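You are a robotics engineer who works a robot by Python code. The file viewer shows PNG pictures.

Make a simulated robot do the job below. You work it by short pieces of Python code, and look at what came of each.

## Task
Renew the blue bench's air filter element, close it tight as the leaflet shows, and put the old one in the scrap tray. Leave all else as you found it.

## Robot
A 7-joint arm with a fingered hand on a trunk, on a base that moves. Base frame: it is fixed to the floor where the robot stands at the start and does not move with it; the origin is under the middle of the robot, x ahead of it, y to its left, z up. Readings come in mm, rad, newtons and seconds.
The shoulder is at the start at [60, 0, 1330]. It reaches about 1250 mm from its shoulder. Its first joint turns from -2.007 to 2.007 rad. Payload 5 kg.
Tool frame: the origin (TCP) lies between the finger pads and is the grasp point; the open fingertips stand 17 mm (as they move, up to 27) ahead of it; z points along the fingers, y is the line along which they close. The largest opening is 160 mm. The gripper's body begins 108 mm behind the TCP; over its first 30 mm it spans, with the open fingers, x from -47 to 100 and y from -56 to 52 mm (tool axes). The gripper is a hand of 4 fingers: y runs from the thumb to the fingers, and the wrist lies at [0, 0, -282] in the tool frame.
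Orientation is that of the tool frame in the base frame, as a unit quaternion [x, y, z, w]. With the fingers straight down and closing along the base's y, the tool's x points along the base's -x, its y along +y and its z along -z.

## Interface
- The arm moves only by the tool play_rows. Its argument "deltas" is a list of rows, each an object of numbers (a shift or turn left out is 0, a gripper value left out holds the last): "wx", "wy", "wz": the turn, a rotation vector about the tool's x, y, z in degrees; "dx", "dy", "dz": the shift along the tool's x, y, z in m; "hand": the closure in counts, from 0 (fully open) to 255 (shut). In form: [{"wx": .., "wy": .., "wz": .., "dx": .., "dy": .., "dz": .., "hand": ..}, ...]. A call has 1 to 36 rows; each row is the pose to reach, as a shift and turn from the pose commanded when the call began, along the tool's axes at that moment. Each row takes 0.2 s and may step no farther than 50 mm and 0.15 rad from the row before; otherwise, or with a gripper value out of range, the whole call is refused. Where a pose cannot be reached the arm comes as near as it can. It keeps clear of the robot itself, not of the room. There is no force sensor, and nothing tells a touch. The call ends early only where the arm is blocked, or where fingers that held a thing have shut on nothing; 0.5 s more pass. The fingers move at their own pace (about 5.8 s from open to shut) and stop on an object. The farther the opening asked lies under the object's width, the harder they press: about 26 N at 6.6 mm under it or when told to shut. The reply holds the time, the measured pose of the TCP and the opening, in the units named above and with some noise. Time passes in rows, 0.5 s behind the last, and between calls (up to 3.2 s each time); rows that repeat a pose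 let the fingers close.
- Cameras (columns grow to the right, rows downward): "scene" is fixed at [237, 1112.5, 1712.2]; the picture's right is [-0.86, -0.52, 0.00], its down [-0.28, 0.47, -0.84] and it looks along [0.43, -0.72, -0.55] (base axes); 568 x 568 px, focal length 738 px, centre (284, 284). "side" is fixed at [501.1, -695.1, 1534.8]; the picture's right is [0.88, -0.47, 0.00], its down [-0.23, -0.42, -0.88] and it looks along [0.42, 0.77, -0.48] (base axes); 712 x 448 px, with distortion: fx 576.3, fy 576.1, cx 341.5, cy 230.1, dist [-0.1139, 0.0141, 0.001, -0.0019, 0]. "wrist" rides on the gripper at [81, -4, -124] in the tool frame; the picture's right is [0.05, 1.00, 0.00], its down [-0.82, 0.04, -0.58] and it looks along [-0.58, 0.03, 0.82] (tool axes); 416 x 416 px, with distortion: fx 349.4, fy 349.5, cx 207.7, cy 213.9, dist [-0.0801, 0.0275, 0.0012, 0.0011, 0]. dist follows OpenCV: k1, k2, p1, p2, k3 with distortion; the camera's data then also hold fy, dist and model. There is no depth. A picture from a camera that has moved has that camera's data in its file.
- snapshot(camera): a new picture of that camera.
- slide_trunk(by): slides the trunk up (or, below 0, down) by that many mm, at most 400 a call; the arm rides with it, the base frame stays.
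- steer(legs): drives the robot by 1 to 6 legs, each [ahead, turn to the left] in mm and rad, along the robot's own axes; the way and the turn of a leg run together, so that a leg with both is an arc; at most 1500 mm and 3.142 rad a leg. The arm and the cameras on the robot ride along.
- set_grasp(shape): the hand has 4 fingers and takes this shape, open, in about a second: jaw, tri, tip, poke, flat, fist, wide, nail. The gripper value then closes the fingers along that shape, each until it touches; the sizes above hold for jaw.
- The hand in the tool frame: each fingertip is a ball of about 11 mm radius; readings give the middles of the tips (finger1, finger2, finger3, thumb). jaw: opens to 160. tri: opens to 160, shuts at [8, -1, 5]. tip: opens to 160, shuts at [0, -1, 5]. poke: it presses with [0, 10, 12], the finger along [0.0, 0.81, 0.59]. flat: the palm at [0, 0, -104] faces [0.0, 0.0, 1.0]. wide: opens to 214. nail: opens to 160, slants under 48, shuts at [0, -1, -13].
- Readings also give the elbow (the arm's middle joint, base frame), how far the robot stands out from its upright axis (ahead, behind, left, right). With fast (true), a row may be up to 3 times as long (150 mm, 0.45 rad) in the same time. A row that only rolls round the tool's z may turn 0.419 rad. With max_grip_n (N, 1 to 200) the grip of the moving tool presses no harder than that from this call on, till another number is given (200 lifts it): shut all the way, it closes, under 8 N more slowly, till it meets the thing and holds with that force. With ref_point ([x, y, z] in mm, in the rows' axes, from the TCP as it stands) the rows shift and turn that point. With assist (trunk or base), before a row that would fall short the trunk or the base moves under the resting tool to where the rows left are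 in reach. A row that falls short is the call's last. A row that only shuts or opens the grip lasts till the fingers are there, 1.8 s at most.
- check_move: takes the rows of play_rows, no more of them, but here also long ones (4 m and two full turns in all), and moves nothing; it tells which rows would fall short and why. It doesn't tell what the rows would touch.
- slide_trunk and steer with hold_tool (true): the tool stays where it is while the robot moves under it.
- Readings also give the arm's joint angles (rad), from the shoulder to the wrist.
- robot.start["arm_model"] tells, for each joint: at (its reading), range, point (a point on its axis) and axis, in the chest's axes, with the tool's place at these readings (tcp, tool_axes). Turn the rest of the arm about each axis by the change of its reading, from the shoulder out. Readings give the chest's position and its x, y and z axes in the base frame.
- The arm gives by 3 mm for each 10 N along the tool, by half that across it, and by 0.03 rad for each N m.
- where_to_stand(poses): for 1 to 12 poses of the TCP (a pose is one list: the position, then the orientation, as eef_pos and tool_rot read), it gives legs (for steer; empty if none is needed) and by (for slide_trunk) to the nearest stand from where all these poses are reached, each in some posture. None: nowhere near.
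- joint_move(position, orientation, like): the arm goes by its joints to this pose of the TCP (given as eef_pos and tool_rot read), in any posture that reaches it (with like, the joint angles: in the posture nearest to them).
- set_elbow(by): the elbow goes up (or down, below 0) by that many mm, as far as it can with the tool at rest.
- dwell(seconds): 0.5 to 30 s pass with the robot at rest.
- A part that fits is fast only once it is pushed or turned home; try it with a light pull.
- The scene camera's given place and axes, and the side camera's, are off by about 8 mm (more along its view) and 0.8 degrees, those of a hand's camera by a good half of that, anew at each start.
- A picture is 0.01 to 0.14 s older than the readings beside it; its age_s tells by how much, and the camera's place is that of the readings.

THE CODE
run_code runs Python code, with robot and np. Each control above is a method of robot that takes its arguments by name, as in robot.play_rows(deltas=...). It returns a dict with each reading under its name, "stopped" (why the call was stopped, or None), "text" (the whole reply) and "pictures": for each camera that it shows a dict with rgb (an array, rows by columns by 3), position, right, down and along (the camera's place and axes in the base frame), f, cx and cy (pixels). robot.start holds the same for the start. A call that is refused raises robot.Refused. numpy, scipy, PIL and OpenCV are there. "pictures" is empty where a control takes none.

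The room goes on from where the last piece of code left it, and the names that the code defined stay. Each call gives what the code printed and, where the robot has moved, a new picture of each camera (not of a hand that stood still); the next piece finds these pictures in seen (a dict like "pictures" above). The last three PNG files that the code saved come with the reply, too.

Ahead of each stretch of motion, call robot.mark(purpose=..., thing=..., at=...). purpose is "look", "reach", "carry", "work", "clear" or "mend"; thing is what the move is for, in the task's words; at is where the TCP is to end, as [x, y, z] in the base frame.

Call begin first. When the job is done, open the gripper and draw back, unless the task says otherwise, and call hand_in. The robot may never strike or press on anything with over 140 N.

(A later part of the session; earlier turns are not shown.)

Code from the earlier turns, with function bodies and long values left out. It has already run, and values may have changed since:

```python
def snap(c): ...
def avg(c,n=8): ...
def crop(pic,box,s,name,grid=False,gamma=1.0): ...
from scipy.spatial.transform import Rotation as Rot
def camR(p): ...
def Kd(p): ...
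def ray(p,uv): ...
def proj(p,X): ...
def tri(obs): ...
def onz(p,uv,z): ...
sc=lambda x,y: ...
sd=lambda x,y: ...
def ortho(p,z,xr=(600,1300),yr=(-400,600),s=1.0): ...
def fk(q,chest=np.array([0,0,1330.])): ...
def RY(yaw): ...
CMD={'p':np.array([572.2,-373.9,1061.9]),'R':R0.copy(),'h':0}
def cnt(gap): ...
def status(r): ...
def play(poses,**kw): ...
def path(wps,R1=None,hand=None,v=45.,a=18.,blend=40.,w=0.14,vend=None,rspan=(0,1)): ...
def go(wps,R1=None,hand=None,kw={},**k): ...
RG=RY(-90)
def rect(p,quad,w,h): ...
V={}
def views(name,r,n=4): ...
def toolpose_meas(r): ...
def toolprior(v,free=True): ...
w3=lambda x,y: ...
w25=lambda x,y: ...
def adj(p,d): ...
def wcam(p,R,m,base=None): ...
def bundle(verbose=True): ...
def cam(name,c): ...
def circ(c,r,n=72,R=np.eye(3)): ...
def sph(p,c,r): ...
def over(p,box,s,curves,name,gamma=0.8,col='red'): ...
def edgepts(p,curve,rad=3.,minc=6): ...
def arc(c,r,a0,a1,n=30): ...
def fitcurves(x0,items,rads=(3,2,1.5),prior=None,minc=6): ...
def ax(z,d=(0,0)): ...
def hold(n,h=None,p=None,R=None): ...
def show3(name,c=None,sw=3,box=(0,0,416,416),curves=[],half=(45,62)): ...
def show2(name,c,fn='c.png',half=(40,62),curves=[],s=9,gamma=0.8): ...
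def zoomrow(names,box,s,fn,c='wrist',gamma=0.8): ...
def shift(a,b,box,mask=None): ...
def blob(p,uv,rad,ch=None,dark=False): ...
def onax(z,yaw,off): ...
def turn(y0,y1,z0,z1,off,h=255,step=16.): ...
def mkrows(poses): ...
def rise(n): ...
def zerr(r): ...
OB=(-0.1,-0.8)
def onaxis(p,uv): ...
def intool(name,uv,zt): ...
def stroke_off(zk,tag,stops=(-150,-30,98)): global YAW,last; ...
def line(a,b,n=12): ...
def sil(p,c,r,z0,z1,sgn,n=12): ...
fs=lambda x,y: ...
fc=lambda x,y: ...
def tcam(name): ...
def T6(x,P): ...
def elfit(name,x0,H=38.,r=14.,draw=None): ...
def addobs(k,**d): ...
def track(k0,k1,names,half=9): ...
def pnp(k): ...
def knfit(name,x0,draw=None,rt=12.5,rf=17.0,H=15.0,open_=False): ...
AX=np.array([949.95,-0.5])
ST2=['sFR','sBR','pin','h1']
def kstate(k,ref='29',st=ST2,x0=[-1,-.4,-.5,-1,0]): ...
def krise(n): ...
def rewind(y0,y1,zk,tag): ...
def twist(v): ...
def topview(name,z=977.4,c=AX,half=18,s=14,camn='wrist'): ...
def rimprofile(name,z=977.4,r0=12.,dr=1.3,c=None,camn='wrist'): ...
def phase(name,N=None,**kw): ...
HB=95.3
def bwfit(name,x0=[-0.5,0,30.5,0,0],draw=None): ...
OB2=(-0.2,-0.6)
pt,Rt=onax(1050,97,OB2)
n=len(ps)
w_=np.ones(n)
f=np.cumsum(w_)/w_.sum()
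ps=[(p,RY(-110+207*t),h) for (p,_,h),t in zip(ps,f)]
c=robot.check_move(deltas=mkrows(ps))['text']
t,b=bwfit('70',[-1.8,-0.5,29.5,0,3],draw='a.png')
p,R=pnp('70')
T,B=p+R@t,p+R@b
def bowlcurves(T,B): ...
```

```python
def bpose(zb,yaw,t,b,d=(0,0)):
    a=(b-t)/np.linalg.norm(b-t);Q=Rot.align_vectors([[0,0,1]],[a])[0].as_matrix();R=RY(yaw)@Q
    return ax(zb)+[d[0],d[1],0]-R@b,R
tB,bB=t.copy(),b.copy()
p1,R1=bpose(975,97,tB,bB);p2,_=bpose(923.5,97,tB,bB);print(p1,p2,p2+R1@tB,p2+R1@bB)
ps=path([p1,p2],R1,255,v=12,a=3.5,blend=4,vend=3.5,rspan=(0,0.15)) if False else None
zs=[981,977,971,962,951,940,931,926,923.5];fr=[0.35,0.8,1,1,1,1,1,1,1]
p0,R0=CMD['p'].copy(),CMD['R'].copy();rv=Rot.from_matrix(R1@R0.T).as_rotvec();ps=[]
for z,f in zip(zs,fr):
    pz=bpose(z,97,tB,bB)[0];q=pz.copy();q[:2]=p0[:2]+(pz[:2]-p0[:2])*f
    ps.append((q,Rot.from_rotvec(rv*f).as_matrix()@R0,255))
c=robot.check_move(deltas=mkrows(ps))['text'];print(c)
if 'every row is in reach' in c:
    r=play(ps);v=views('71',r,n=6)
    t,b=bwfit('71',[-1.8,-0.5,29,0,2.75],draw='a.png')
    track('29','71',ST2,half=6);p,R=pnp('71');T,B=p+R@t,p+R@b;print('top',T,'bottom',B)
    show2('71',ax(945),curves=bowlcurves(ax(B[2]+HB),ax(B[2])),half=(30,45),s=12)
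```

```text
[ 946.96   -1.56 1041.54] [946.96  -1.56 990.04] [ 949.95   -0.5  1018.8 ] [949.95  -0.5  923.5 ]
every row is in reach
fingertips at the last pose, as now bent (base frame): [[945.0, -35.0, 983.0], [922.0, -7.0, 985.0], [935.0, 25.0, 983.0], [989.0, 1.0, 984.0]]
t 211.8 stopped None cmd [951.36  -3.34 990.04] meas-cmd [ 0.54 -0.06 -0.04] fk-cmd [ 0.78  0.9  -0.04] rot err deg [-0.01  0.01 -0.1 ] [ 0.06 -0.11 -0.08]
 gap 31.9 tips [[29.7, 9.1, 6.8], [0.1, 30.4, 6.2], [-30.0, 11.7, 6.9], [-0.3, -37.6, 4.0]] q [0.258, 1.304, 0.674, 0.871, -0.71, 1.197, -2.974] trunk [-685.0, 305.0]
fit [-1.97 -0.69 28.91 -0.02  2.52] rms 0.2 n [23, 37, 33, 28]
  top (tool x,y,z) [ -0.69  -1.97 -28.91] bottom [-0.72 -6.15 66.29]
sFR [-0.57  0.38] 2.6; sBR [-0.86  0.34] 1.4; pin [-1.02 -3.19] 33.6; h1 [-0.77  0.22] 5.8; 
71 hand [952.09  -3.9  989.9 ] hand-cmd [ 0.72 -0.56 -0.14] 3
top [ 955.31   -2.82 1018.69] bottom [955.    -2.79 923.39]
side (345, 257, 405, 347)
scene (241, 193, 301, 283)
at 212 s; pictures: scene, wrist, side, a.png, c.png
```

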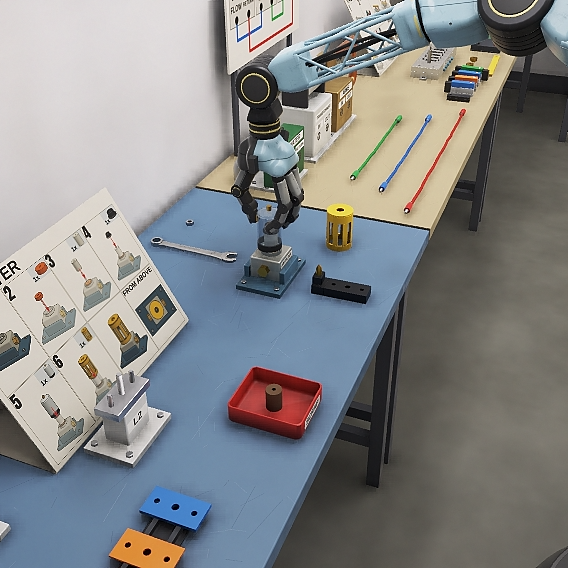

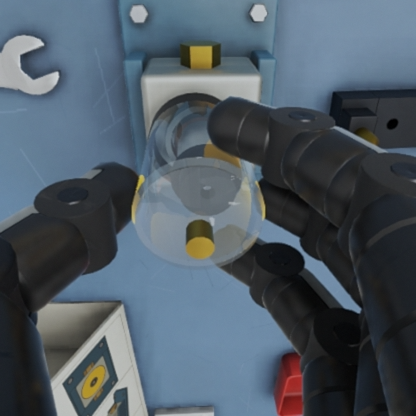

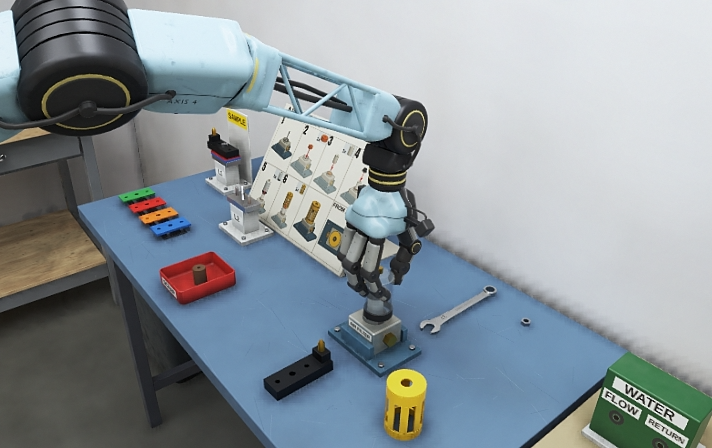

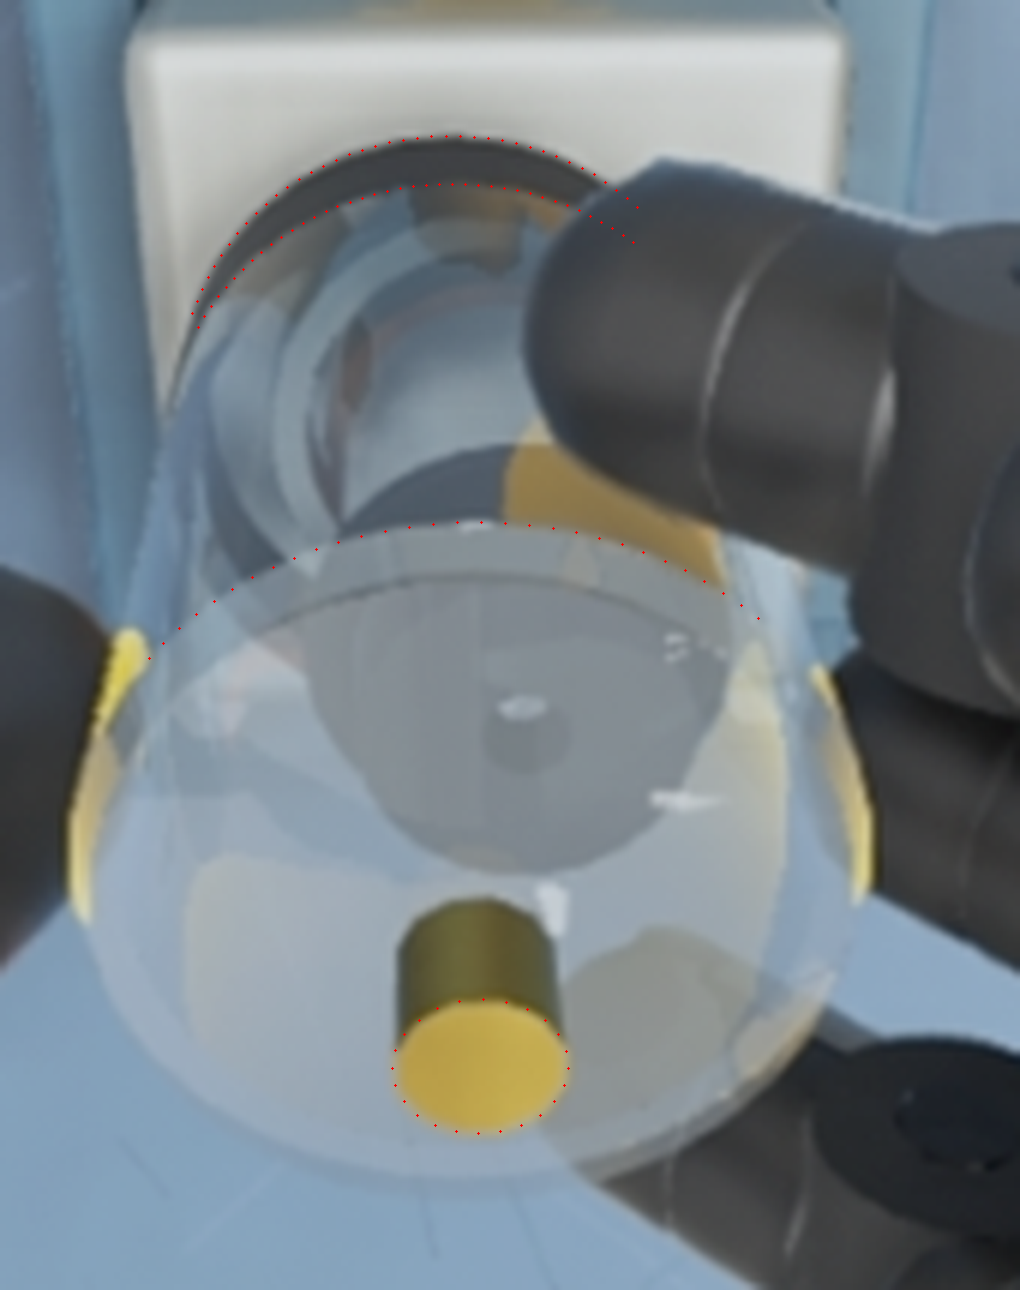

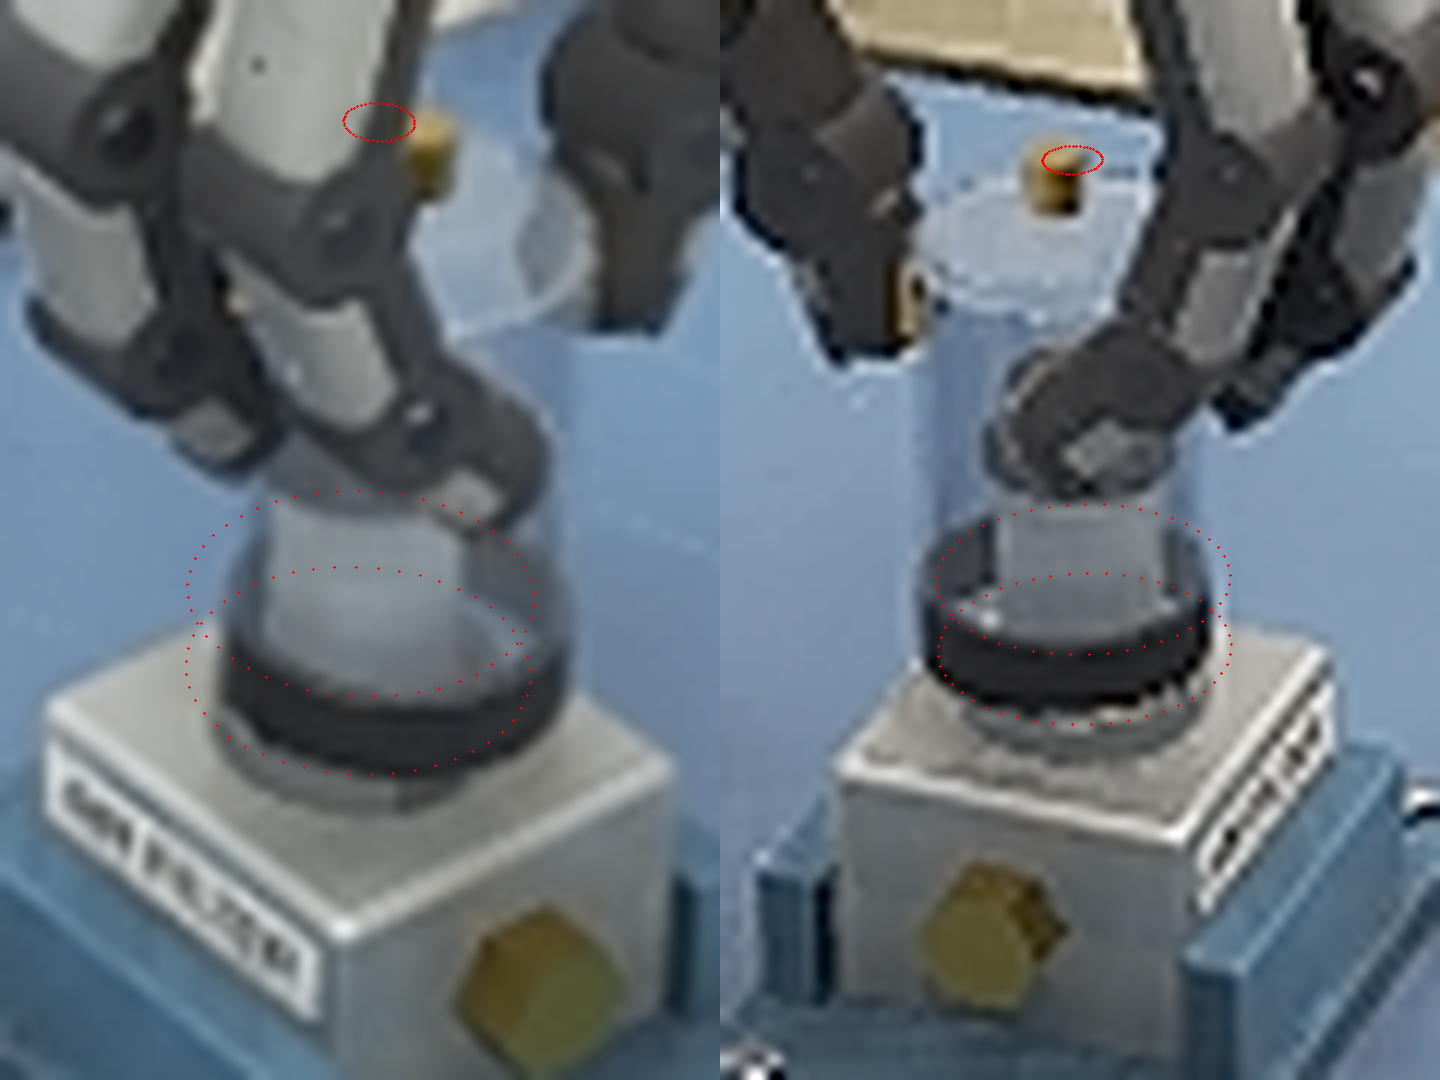

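```python
import types,dis
def gl(code):
    s={i.argval for i in dis.get_instructions(code) if i.opname=='LOAD_GLOBAL'}
    for k in code.co_consts:
        if isinstance(k,types.CodeType): s|=gl(k)
    return s
G_=dict(globals());use={}
for nm,fn in G_.items():
    if isinstance(fn,types.FunctionType) and fn.__globals__ is globals():
        for g_ in gl(fn.__code__):
            if g_ in G_ and not callable(G_[g_]) and not isinstance(G_[g_],types.ModuleType): use.setdefault(g_,[]).append(nm)
print(use);print(RG)
```

```text
{'robot': ['snap', 'play', 'stroke_off', 'rewind'], 'AM': ['fk'], 'R0': ['RY'], 'CMD': ['mkrows', 'status', 'play', 'path', 'views', 'hold', 'zerr', 'rewind'], 'LOG': ['play'], 'V': ['views', 'bundle', 'cam', 'show3', 'zoomrow', 'rise', 'krise', 'tcam', 'track', 'pnp'], 'MT0': ['toolprior', 'wcam'], 'MR0': ['toolprior', 'wcam'], 'W0': ['wcam'], 'D0': ['bundle'], 'OBS': ['bundle', 'addobs', 'track', 'pnp'], 'TIPOBS': ['bundle'], 'CAL': ['bundle', 'cam', 'intool', 'krise', 'tcam', 'track', 'pnp'], 'S0': ['bundle'], 'AX': ['ax', 'onaxis', 'rimprofile'], 'HK': ['stroke_off', 'rewind'], 'OK_': ['stroke_off', 'rewind'], 'YAW': ['stroke_off'], 'last': ['stroke_off'], 'RG': ['tcam', 'elfit', 'knfit', 'bwfit'], 'KN': ['kstate'], 'HB': ['bwfit', 'bowlcurves']}
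[[-0.  1.  0.]
 [ 1.  0.  0.]
 [ 0.  0. -1.]]
at 212 s; pictures: none, as the robot has not moved
```

```python
R0=np.diag([-1.,1.,-1.]);assert np.allclose(RY(-90),RG)
tB,bB=t.copy(),b.copy()
pa,Ra=bpose(921.3,97,tB,bB,(-0.3,0.2));print(pa,np.degrees(Rot.from_matrix(Ra@CMD['R'].T).as_rotvec()))
assert np.linalg.norm(pa-CMD['p'])<8
robot.mark(purpose='carry',thing='clear bowl',at=bpose(919,97,tB,bB)[0].tolist())
pm=CMD['p']+(pa-CMD['p'])*[0.65,0.65,0.3]
r=play([(pm,Ra,255),(pa,Ra,255)]);v=views('72',r,n=6)
def bstate(n,x0,ref='29',st=ST2,draw=True):
    t,b=bwfit(n,x0,draw='a.png' if draw else None)
    track(ref,n,st,half=6);p,R=pnp(n);T,B=p+R@t,p+R@b;print('top',T,'bottom',B)
    if draw: show2(n,ax(945),curves=bowlcurves(ax(B[2]+HB),ax(B[2])),half=(30,45),s=12)
    return t,b,T,B
t,b,T,B=bstate('72',[-1.9,-0.6,29,0,2.5])
```

```text
[946.52  -1.39 987.8 ] [-0.   -0.23  0.  ]
t 212.7 stopped None cmd [946.52  -1.39 987.8 ] meas-cmd [ 1.68 -0.91 -1.5 ] fk-cmd [ 0.79 -0.27  0.27] rot err deg [-0.    0.25  0.06] [-0.01  0.13 -0.03]
 gap 31.9 tips [[29.7, 9.4, 5.9], [0.1, 30.4, 6.2], [-30.0, 11.7, 6.9], [-0.3, -37.6, 4.0]] q [0.264, 1.295, 0.672, 0.899, -0.712, 1.183, -2.964] trunk [-685.0, 305.0]
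fit [-1.7  -0.88 28.67  0.1   2.67] rms 0.23 n [23, 37, 35, 28]
  top (tool x,y,z) [ -0.88  -1.7  -28.67] bottom [-0.71 -6.14 66.53]
sFR [-0.79 -0.42] 1.8; sBR [-1.02 -0.53] 1.5; pin [-1.72 -4.43] 32.3; h1 [-0.69 -0.56] 5.1; 
72 hand [947.28  -1.52 987.23] hand-cmd [ 0.76 -0.14 -0.57] 3
top [ 950.21   -0.28 1015.79] bottom [950.12  -0.44 920.49]
side (345, 257, 405, 347)
scene (241, 193, 301, 283)
at 213 s; pictures: scene, wrist, side, a.png, c.png
```

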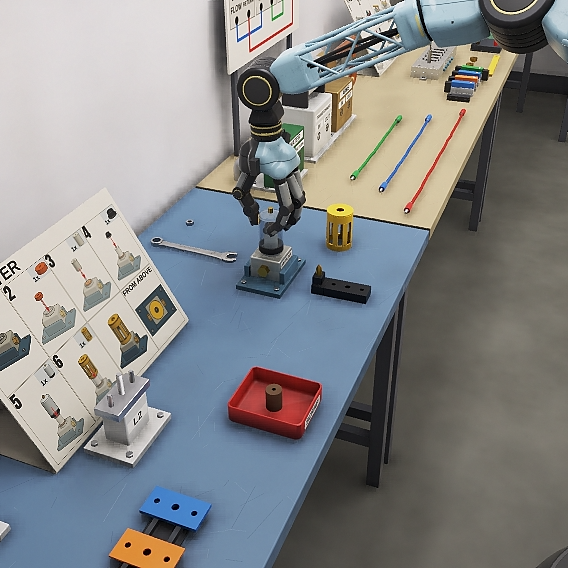

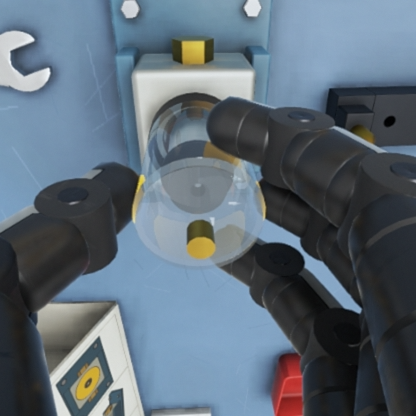

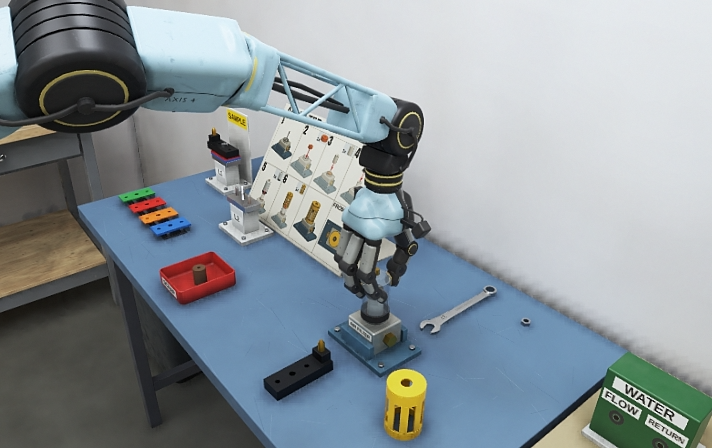

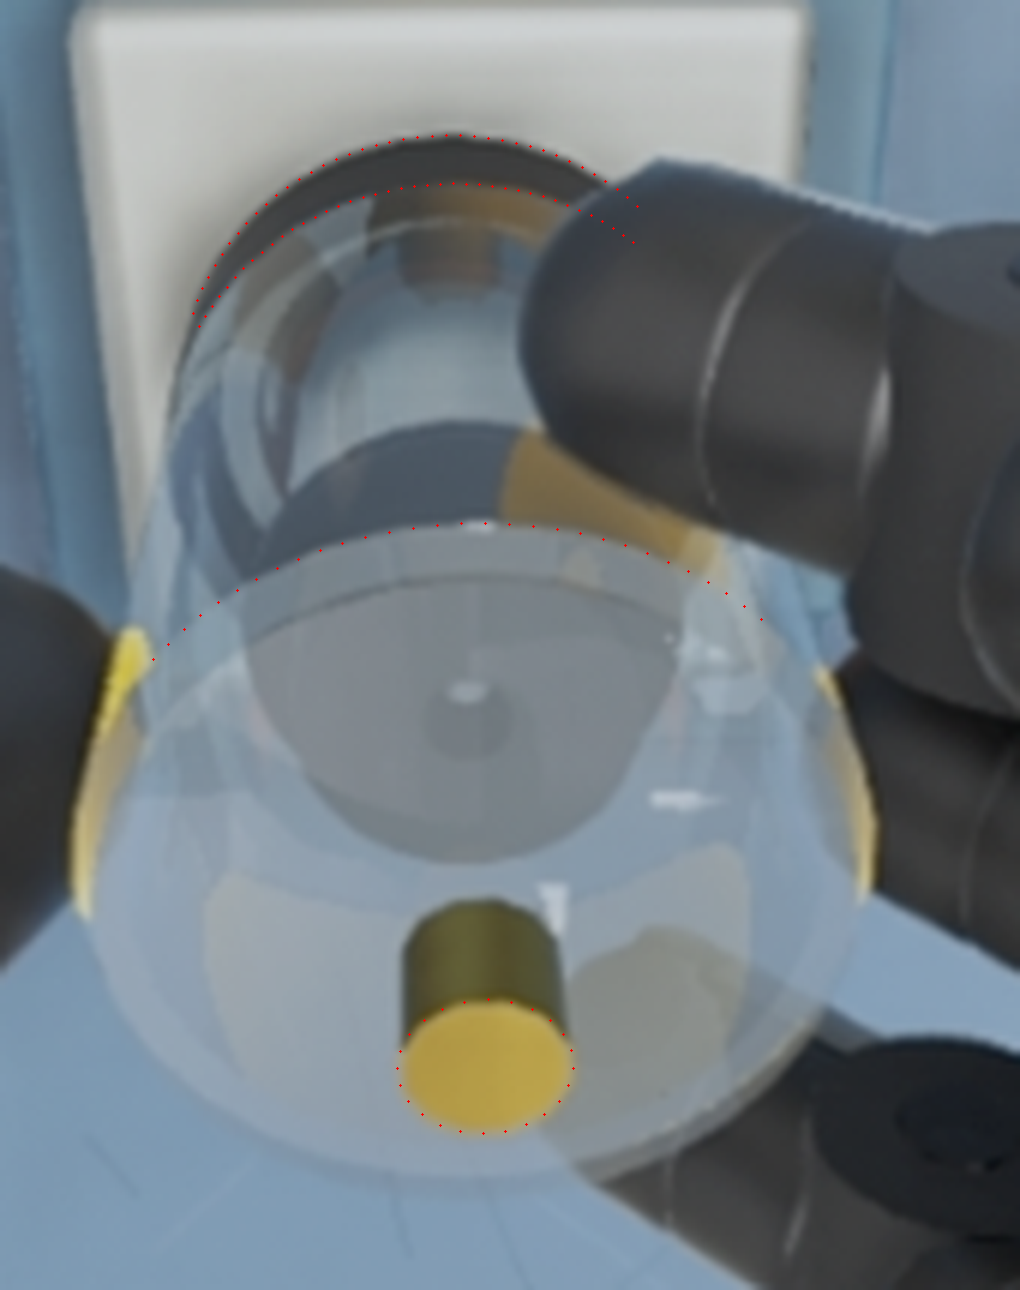

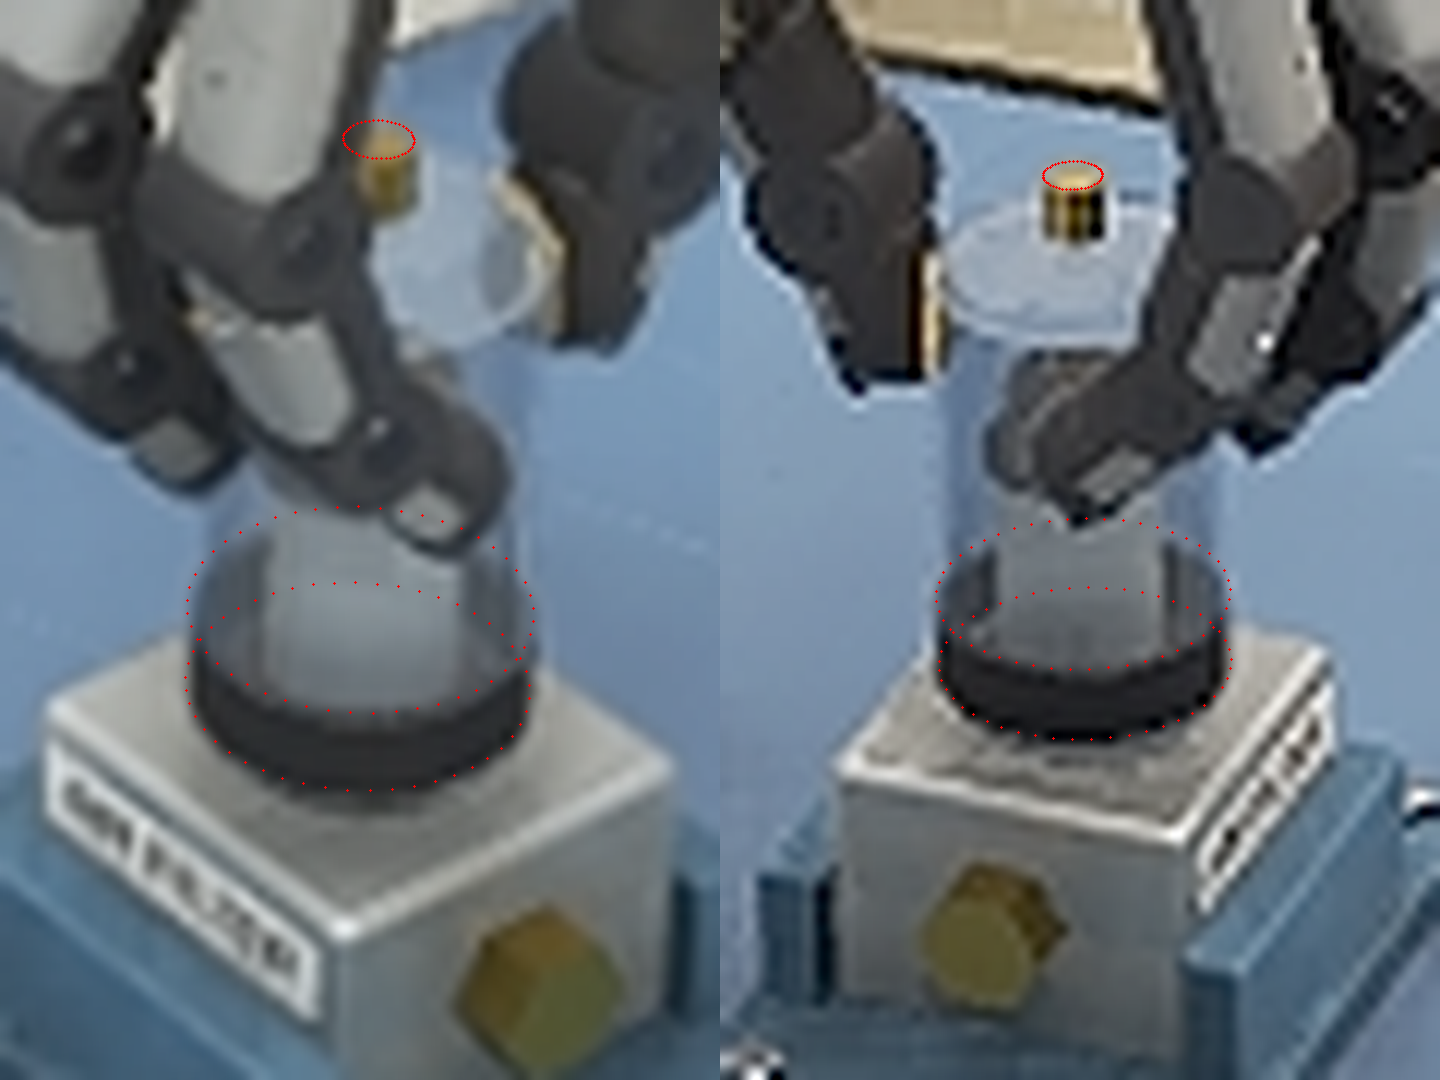

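```python
tB,bB=(tB+t)/2,(bB+b)/2
def bturn(y0,y1,z0,step,pitch=3.):
    n=max(2,int(np.ceil(abs(y1-y0)/step))+1);w=np.ones(n);w[0]=w[-1]=0.5;f=np.cumsum(w)/w.sum()
    return [(*bpose(z0+(y1-y0)*u/360*pitch,y0+(y1-y0)*u,tB,bB,(-0.3,0.1)),255) for u in f]
dn=[(*bpose(z,97,tB,bB,(-0.4,0.2)),255) for z in (919.6,918.0)]
robot.mark(purpose='work',thing='clear bowl',at=bpose(915,-275,tB,bB)[0].tolist())
try:
    ps=dn+bturn(97,-275,918.0,16);print(robot.check_move(deltas=mkrows(ps))['text']);r=play(ps);YB=-275
except robot.Refused as e:
    print('refused',e);ps=dn+bturn(97,-180,918.0,8.45);print(len(ps));r=play(ps);YB=-180
v=views('73',r,n=6);print('twist',twist(v));rise('72');rise('73')
t,b=bwfit('73',[-1.9,-0.6,29,0,2.5],draw='a.png');p,R=toolprior(v)[:2];T,B=p+R@t,p+R@b;print(T,B)
show2('73',ax(945),curves=bowlcurves(ax(913.2+HB),ax(913.2)),half=(30,45),s=12)
```

```text
every row is in reach
fingertips at the last pose, as now bent (base frame): [[935.0, -30.0, 976.0], [917.0, 1.0, 977.0], [937.0, 30.0, 975.0], [984.0, -5.0, 975.0]]
t 218.4 stopped None cmd [946.46  -0.89 981.52] meas-cmd [-0.26  0.19  1.08] fk-cmd [ 0.56 -0.52  2.52] rot err deg [-0.16  0.01 -0.35] [-0.09 -0.06 -0.43]
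 gap 32.0 tips [[29.7, 9.4, 5.9], [0.1, 30.4, 6.2], [-30.0, 11.7, 6.9], [-0.3, -37.6, 4.0]] q [-0.209, 1.264, -0.524, 0.902, 0.559, 1.136, 2.991] trunk [-685.0, 305.0]
twist -0.44
72 side ring [-0.4  -2.35] scene ring [ 0.01 -2.13]
73 side ring [-0.17 -1.29] scene ring [ 0.19 -1.15]
fit [-1.93 -0.82 29.19  0.01  2.53] rms 0.25 n [23, 37, 36, 29]
  top (tool x,y,z) [ -0.82  -1.93 -29.19] bottom [-0.8  -6.14 66.02]
[ 949.81   -0.1  1012.45] [949.8   -0.21 917.15]
side (345, 257, 405, 347)
scene (241, 193, 301, 283)
at 218 s; pictures: scene, wrist, side, a.png, c.png
```

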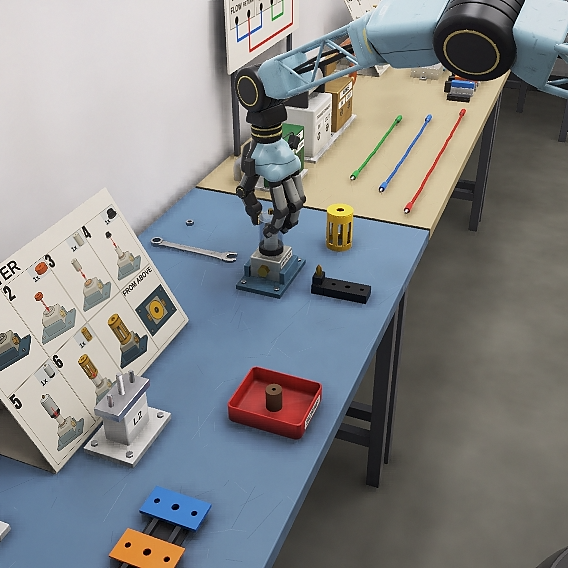

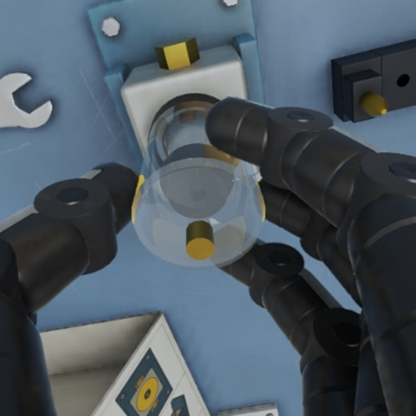

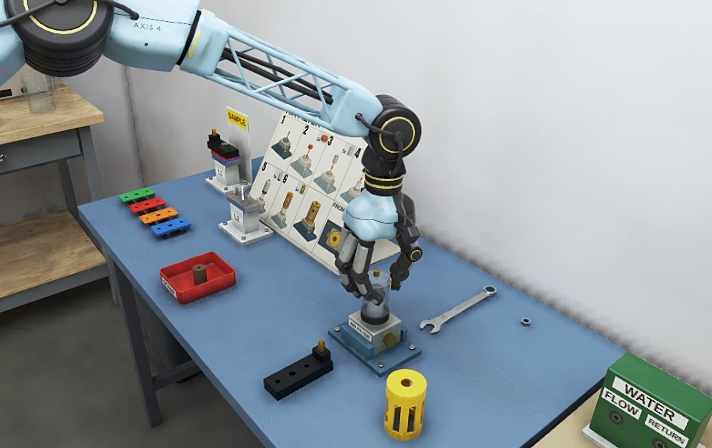

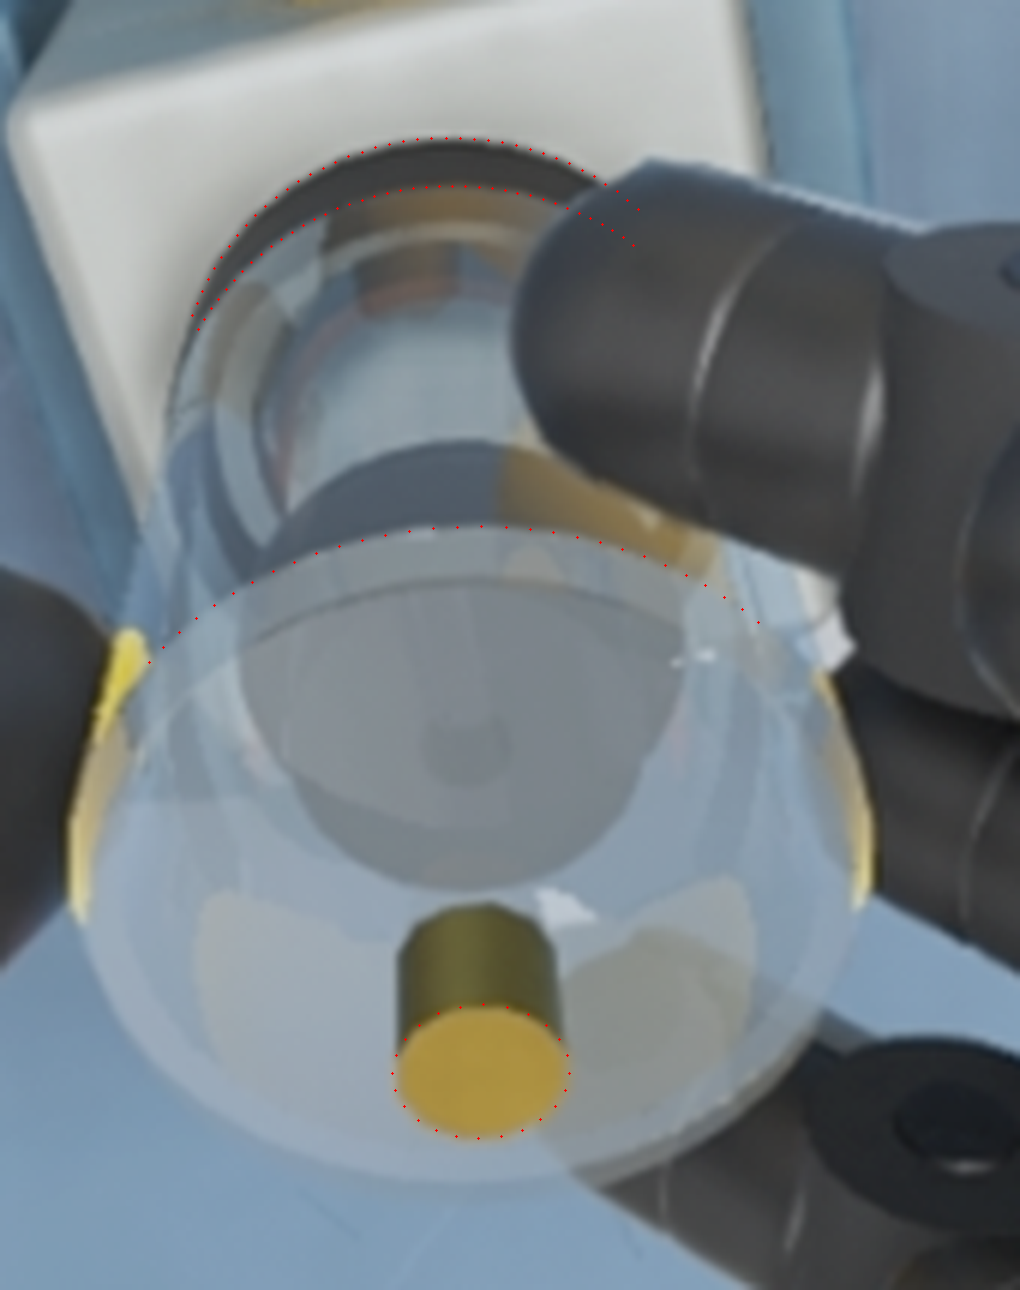

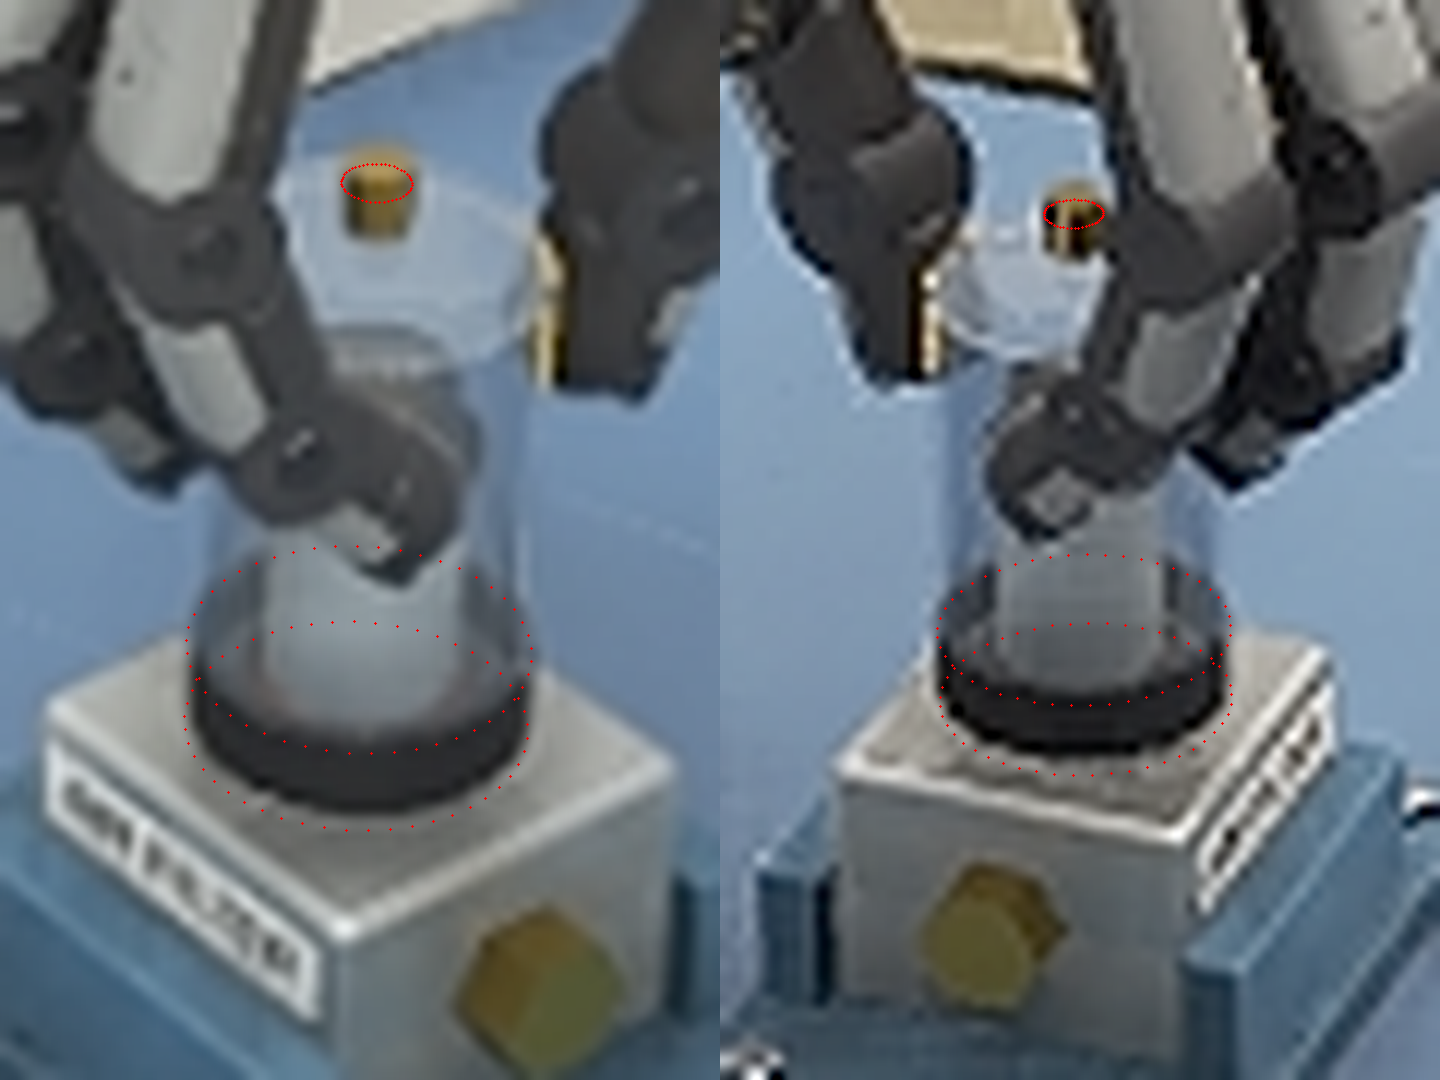

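```python
robot.mark(purpose='reach',thing='clear bowl',at=onax(981.3,98,OB)[0].tolist())
pp=CMD['p']+[0,0,1.5];RR=CMD['R'].copy()
r=play([(pp,RR,255),(pp,RR,cnt(68))],max_grip_n=200)
assert r['finger_gap']>62
ps=turn(-275,98,983,981.3,OB,h=cnt(68),step=21)
tl=Rot.from_matrix(RY(-275).T@RR).as_rotvec();dl=RY(-275).T@(pp-onax(983,-275,OB)[0])
ps=[(p_+R_@dl*max(0,1-(i+1)/10),R_@Rot.from_rotvec(tl*max(0,1-(i+1)/10)).as_matrix(),h_) for i,(p_,R_,h_) in enumerate(ps)]
r=play(ps);v=views('74',r,n=6);rise('74')
t,b,T,B=bstate('74',[-1,-0.3,30.5,0,0])
```

```text
t 221.0 stopped None cmd [946.46  -0.89 983.02] meas-cmd [-0.06  0.29 -0.62] fk-cmd [0.85 0.03 0.65] rot err deg [-0.08 -0.07 -0.19] [-0.1  -0.13 -0.17]
 gap 68.8 tips [[30.7, 43.7, 6.6], [0.0, 44.9, 5.7], [-30.1, 44.1, 5.2], [-0.1, -48.2, 4.1]] q [-0.209, 1.264, -0.522, 0.902, 0.557, 1.134, 2.988] trunk [-685.0, 305.0]
t 225.4 stopped None cmd [949.17  -0.71 981.3 ] meas-cmd [ 1.13 -0.19 -0.2 ] fk-cmd [ 0.34 -0.09 -0.12] rot err deg [-0.08 -0.09  0.11] [-0.19 -0.03  0.15]
 gap 68.6 tips [[30.7, 43.7, 6.6], [0.0, 44.9, 5.7], [-30.1, 44.1, 5.2], [-0.3, -47.1, 4.0]] q [0.279, 1.279, 0.668, 0.958, -0.73, 1.105, -2.958] trunk [-685.0, 305.0]
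74 side ring [-0.29 -1.31] scene ring [ 0.27 -1.18]
fit [-0.41 -0.99 31.37 -0.08 -0.02] rms 0.28 n [23, 40, 40, 30]
  top (tool x,y,z) [ -0.99  -0.41 -31.37] bottom [-1.13 -0.38 63.93]
sFR [-0.05  0.76] 2.5; sBR [-0.03  0.37] 1.5; pin [ 7.07 -3.9 ] 38.1; h1 [2.28 3.07] 19.6; 
74 hand [949.75  -1.39 981.2 ] hand-cmd [ 0.57 -0.68 -0.1 ] 2
top [ 949.98   -0.27 1012.56] bottom [950.02  -0.39 917.26]
side (345, 257, 405, 347)
scene (241, 193, 301, 283)
at 225 s; pictures: scene, wrist, side, a.png, c.png
```

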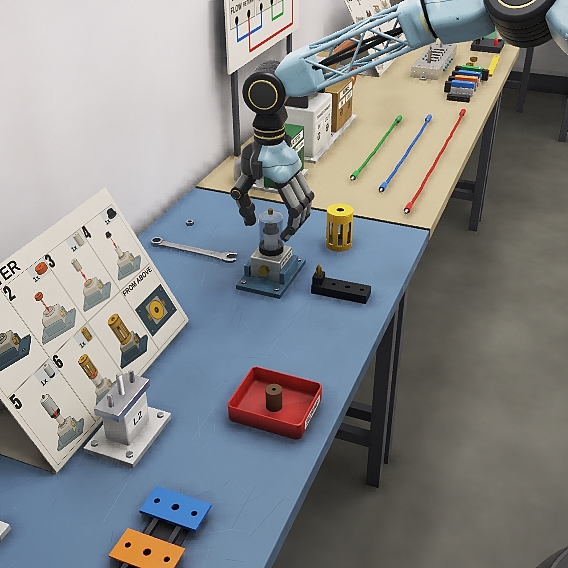

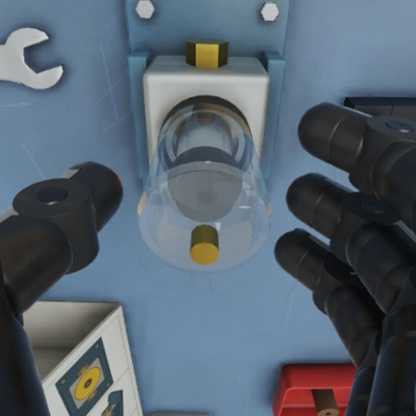

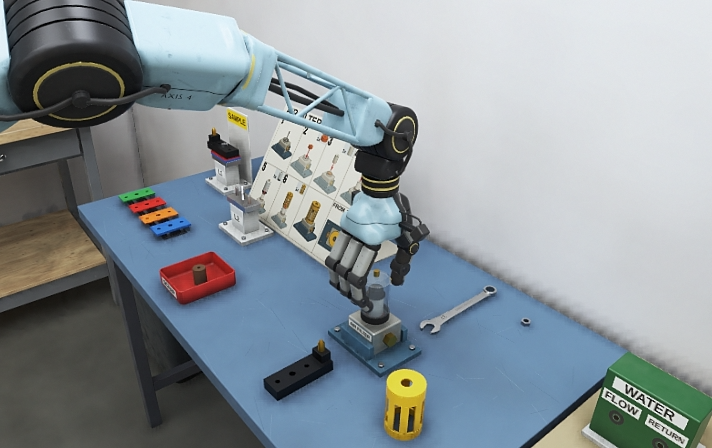

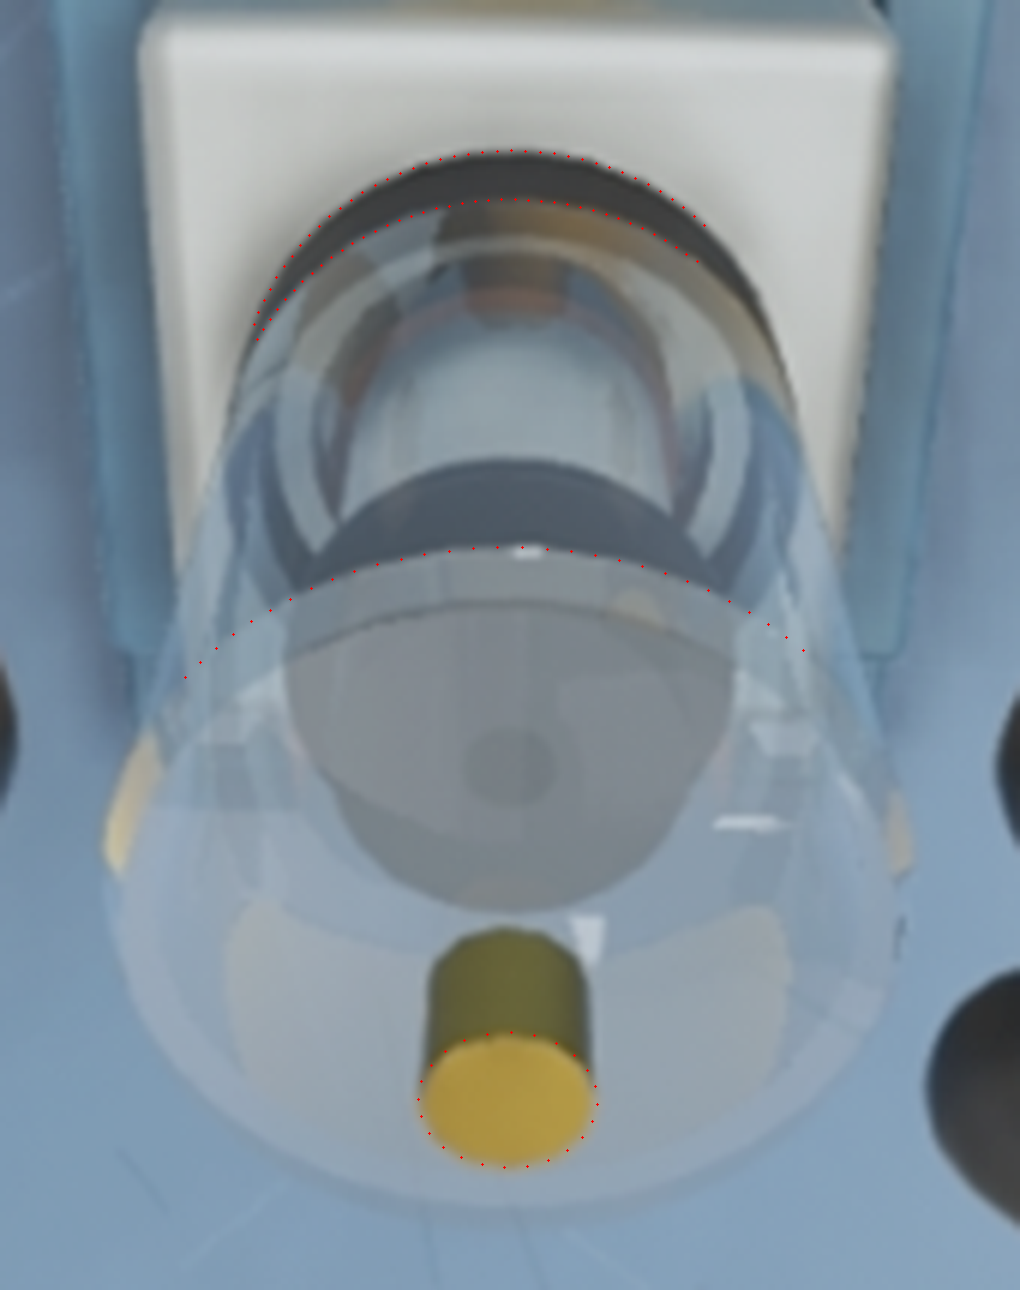

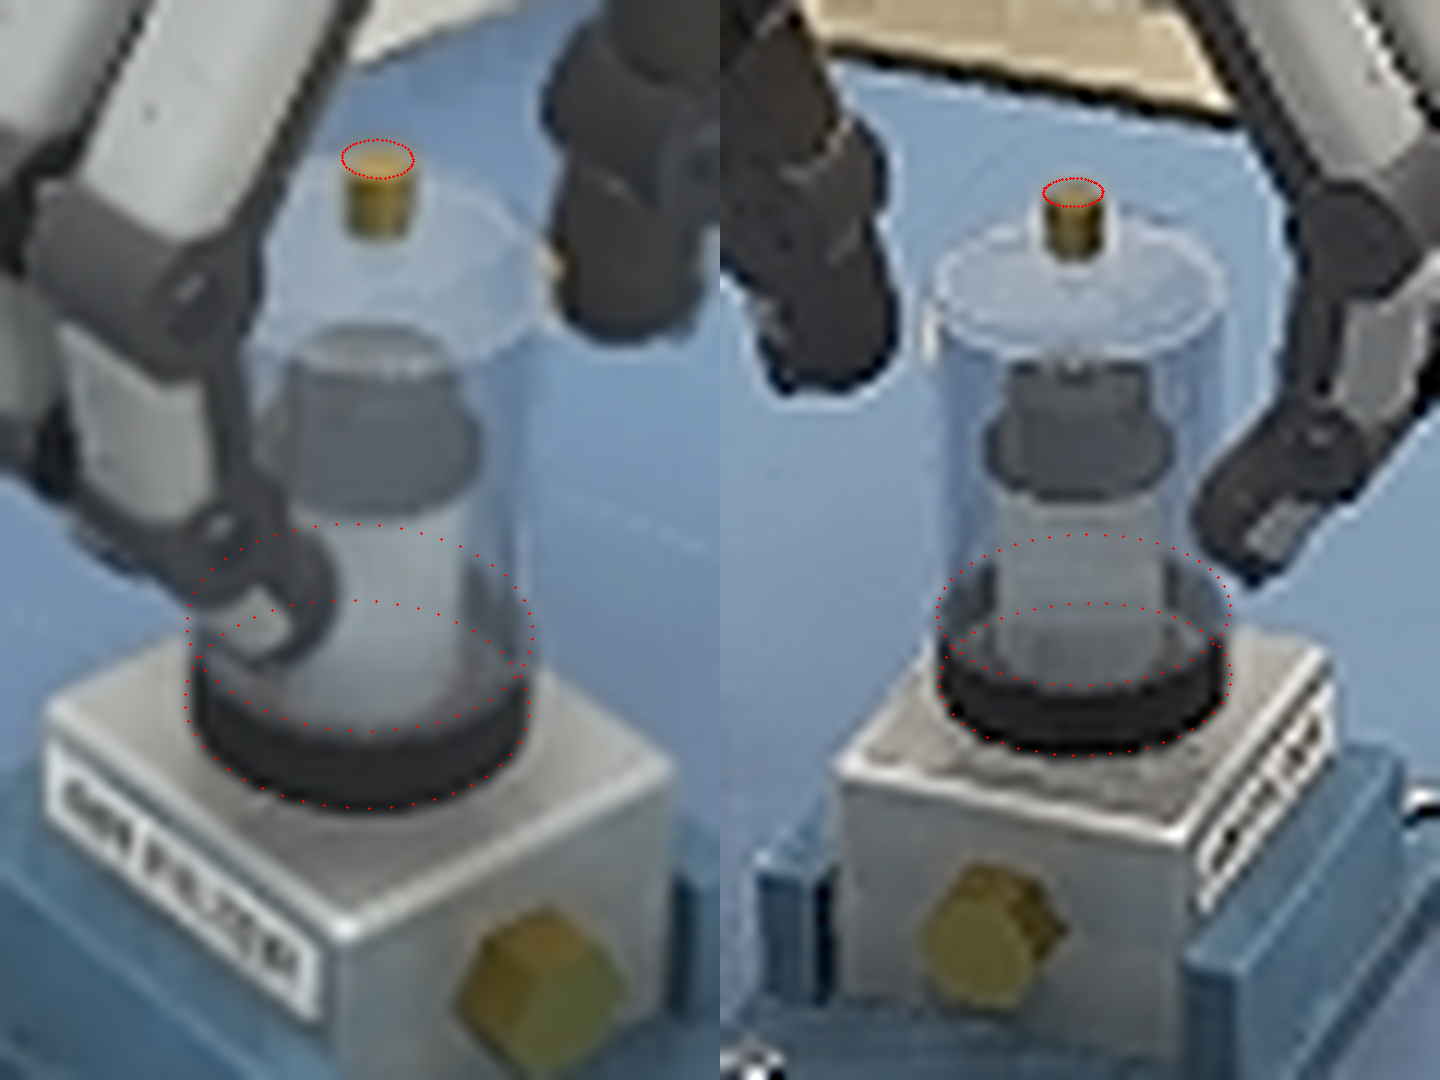

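```python
st=[7,14]+[17]*18+[14,11,8,6,5,4];ys=98-np.cumsum(st);print(ys[-1],len(st))
ps=hold(1,255)+[(*onax(981.3+(y-98)/360*3,y,OB),255) for y in ys]
c=robot.check_move(deltas=mkrows(ps))['text'];print(c)
assert 'every row is in reach' in c
robot.mark(purpose='work',thing='clear bowl',at=ps[-1][0].tolist())
r=play(ps);v=views('75',r,n=8);print('twist',twist(v));rise('75')
t,b=bwfit('75',[-1,-0.6,31,0,0],draw='a.png');p,R=toolprior(v)[:2];T,B=p+R@t,p+R@b;print(T,B)
show2('75',ax(945),curves=bowlcurves(ax(913.2+HB),ax(913.2)),half=(30,45),s=12)
show2('7',ax(945),curves=bowlcurves(ax(913.2+HB),ax(913.2)),half=(30,45),s=12,fn='b.png')
```

```text
-277 26
every row is in reach
fingertips at the last pose, as now bent (base frame): [[902.0, -25.0, 972.0], [905.0, 5.0, 972.0], [909.0, 34.0, 972.0], [996.0, -7.0, 974.0]]
t 233.7 stopped None cmd [949.14  -0.5  978.17] meas-cmd [ 1.76 -2.8  -1.88] fk-cmd [ 1.99 -2.21 -0.18] rot err deg [ 0.24 -0.1   1.32] [ 0.13 -0.24  1.34]
 gap 33.8 tips [[30.1, 5.7, 3.0], [0.2, 34.9, 5.8], [-30.0, 19.4, 6.2], [0.9, -32.8, 3.3]] q [-0.222, 1.251, -0.531, 0.953, 0.586, 1.061, 2.969] trunk [-685.0, 305.0]
twist 1.31
75 side ring [-0.27  0.04] scene ring [ 0.29 -0.01]
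fit [ 0.02  0.95 32.97 -0.63  0.06] rms 0.45 n [2, 28, 12, 11]
  top (tool x,y,z) [  0.95   0.02 -32.97] bottom [-0.1  -0.07 62.33]
[ 950.81   -3.77 1009.88] [951.3   -2.4  914.59]
side (345, 257, 405, 347)
scene (241, 193, 301, 283)
side (345, 257, 405, 347)
scene (241, 193, 301, 283)
at 234 s; pictures: scene, wrist, side, a.png, c.png, b.png
```

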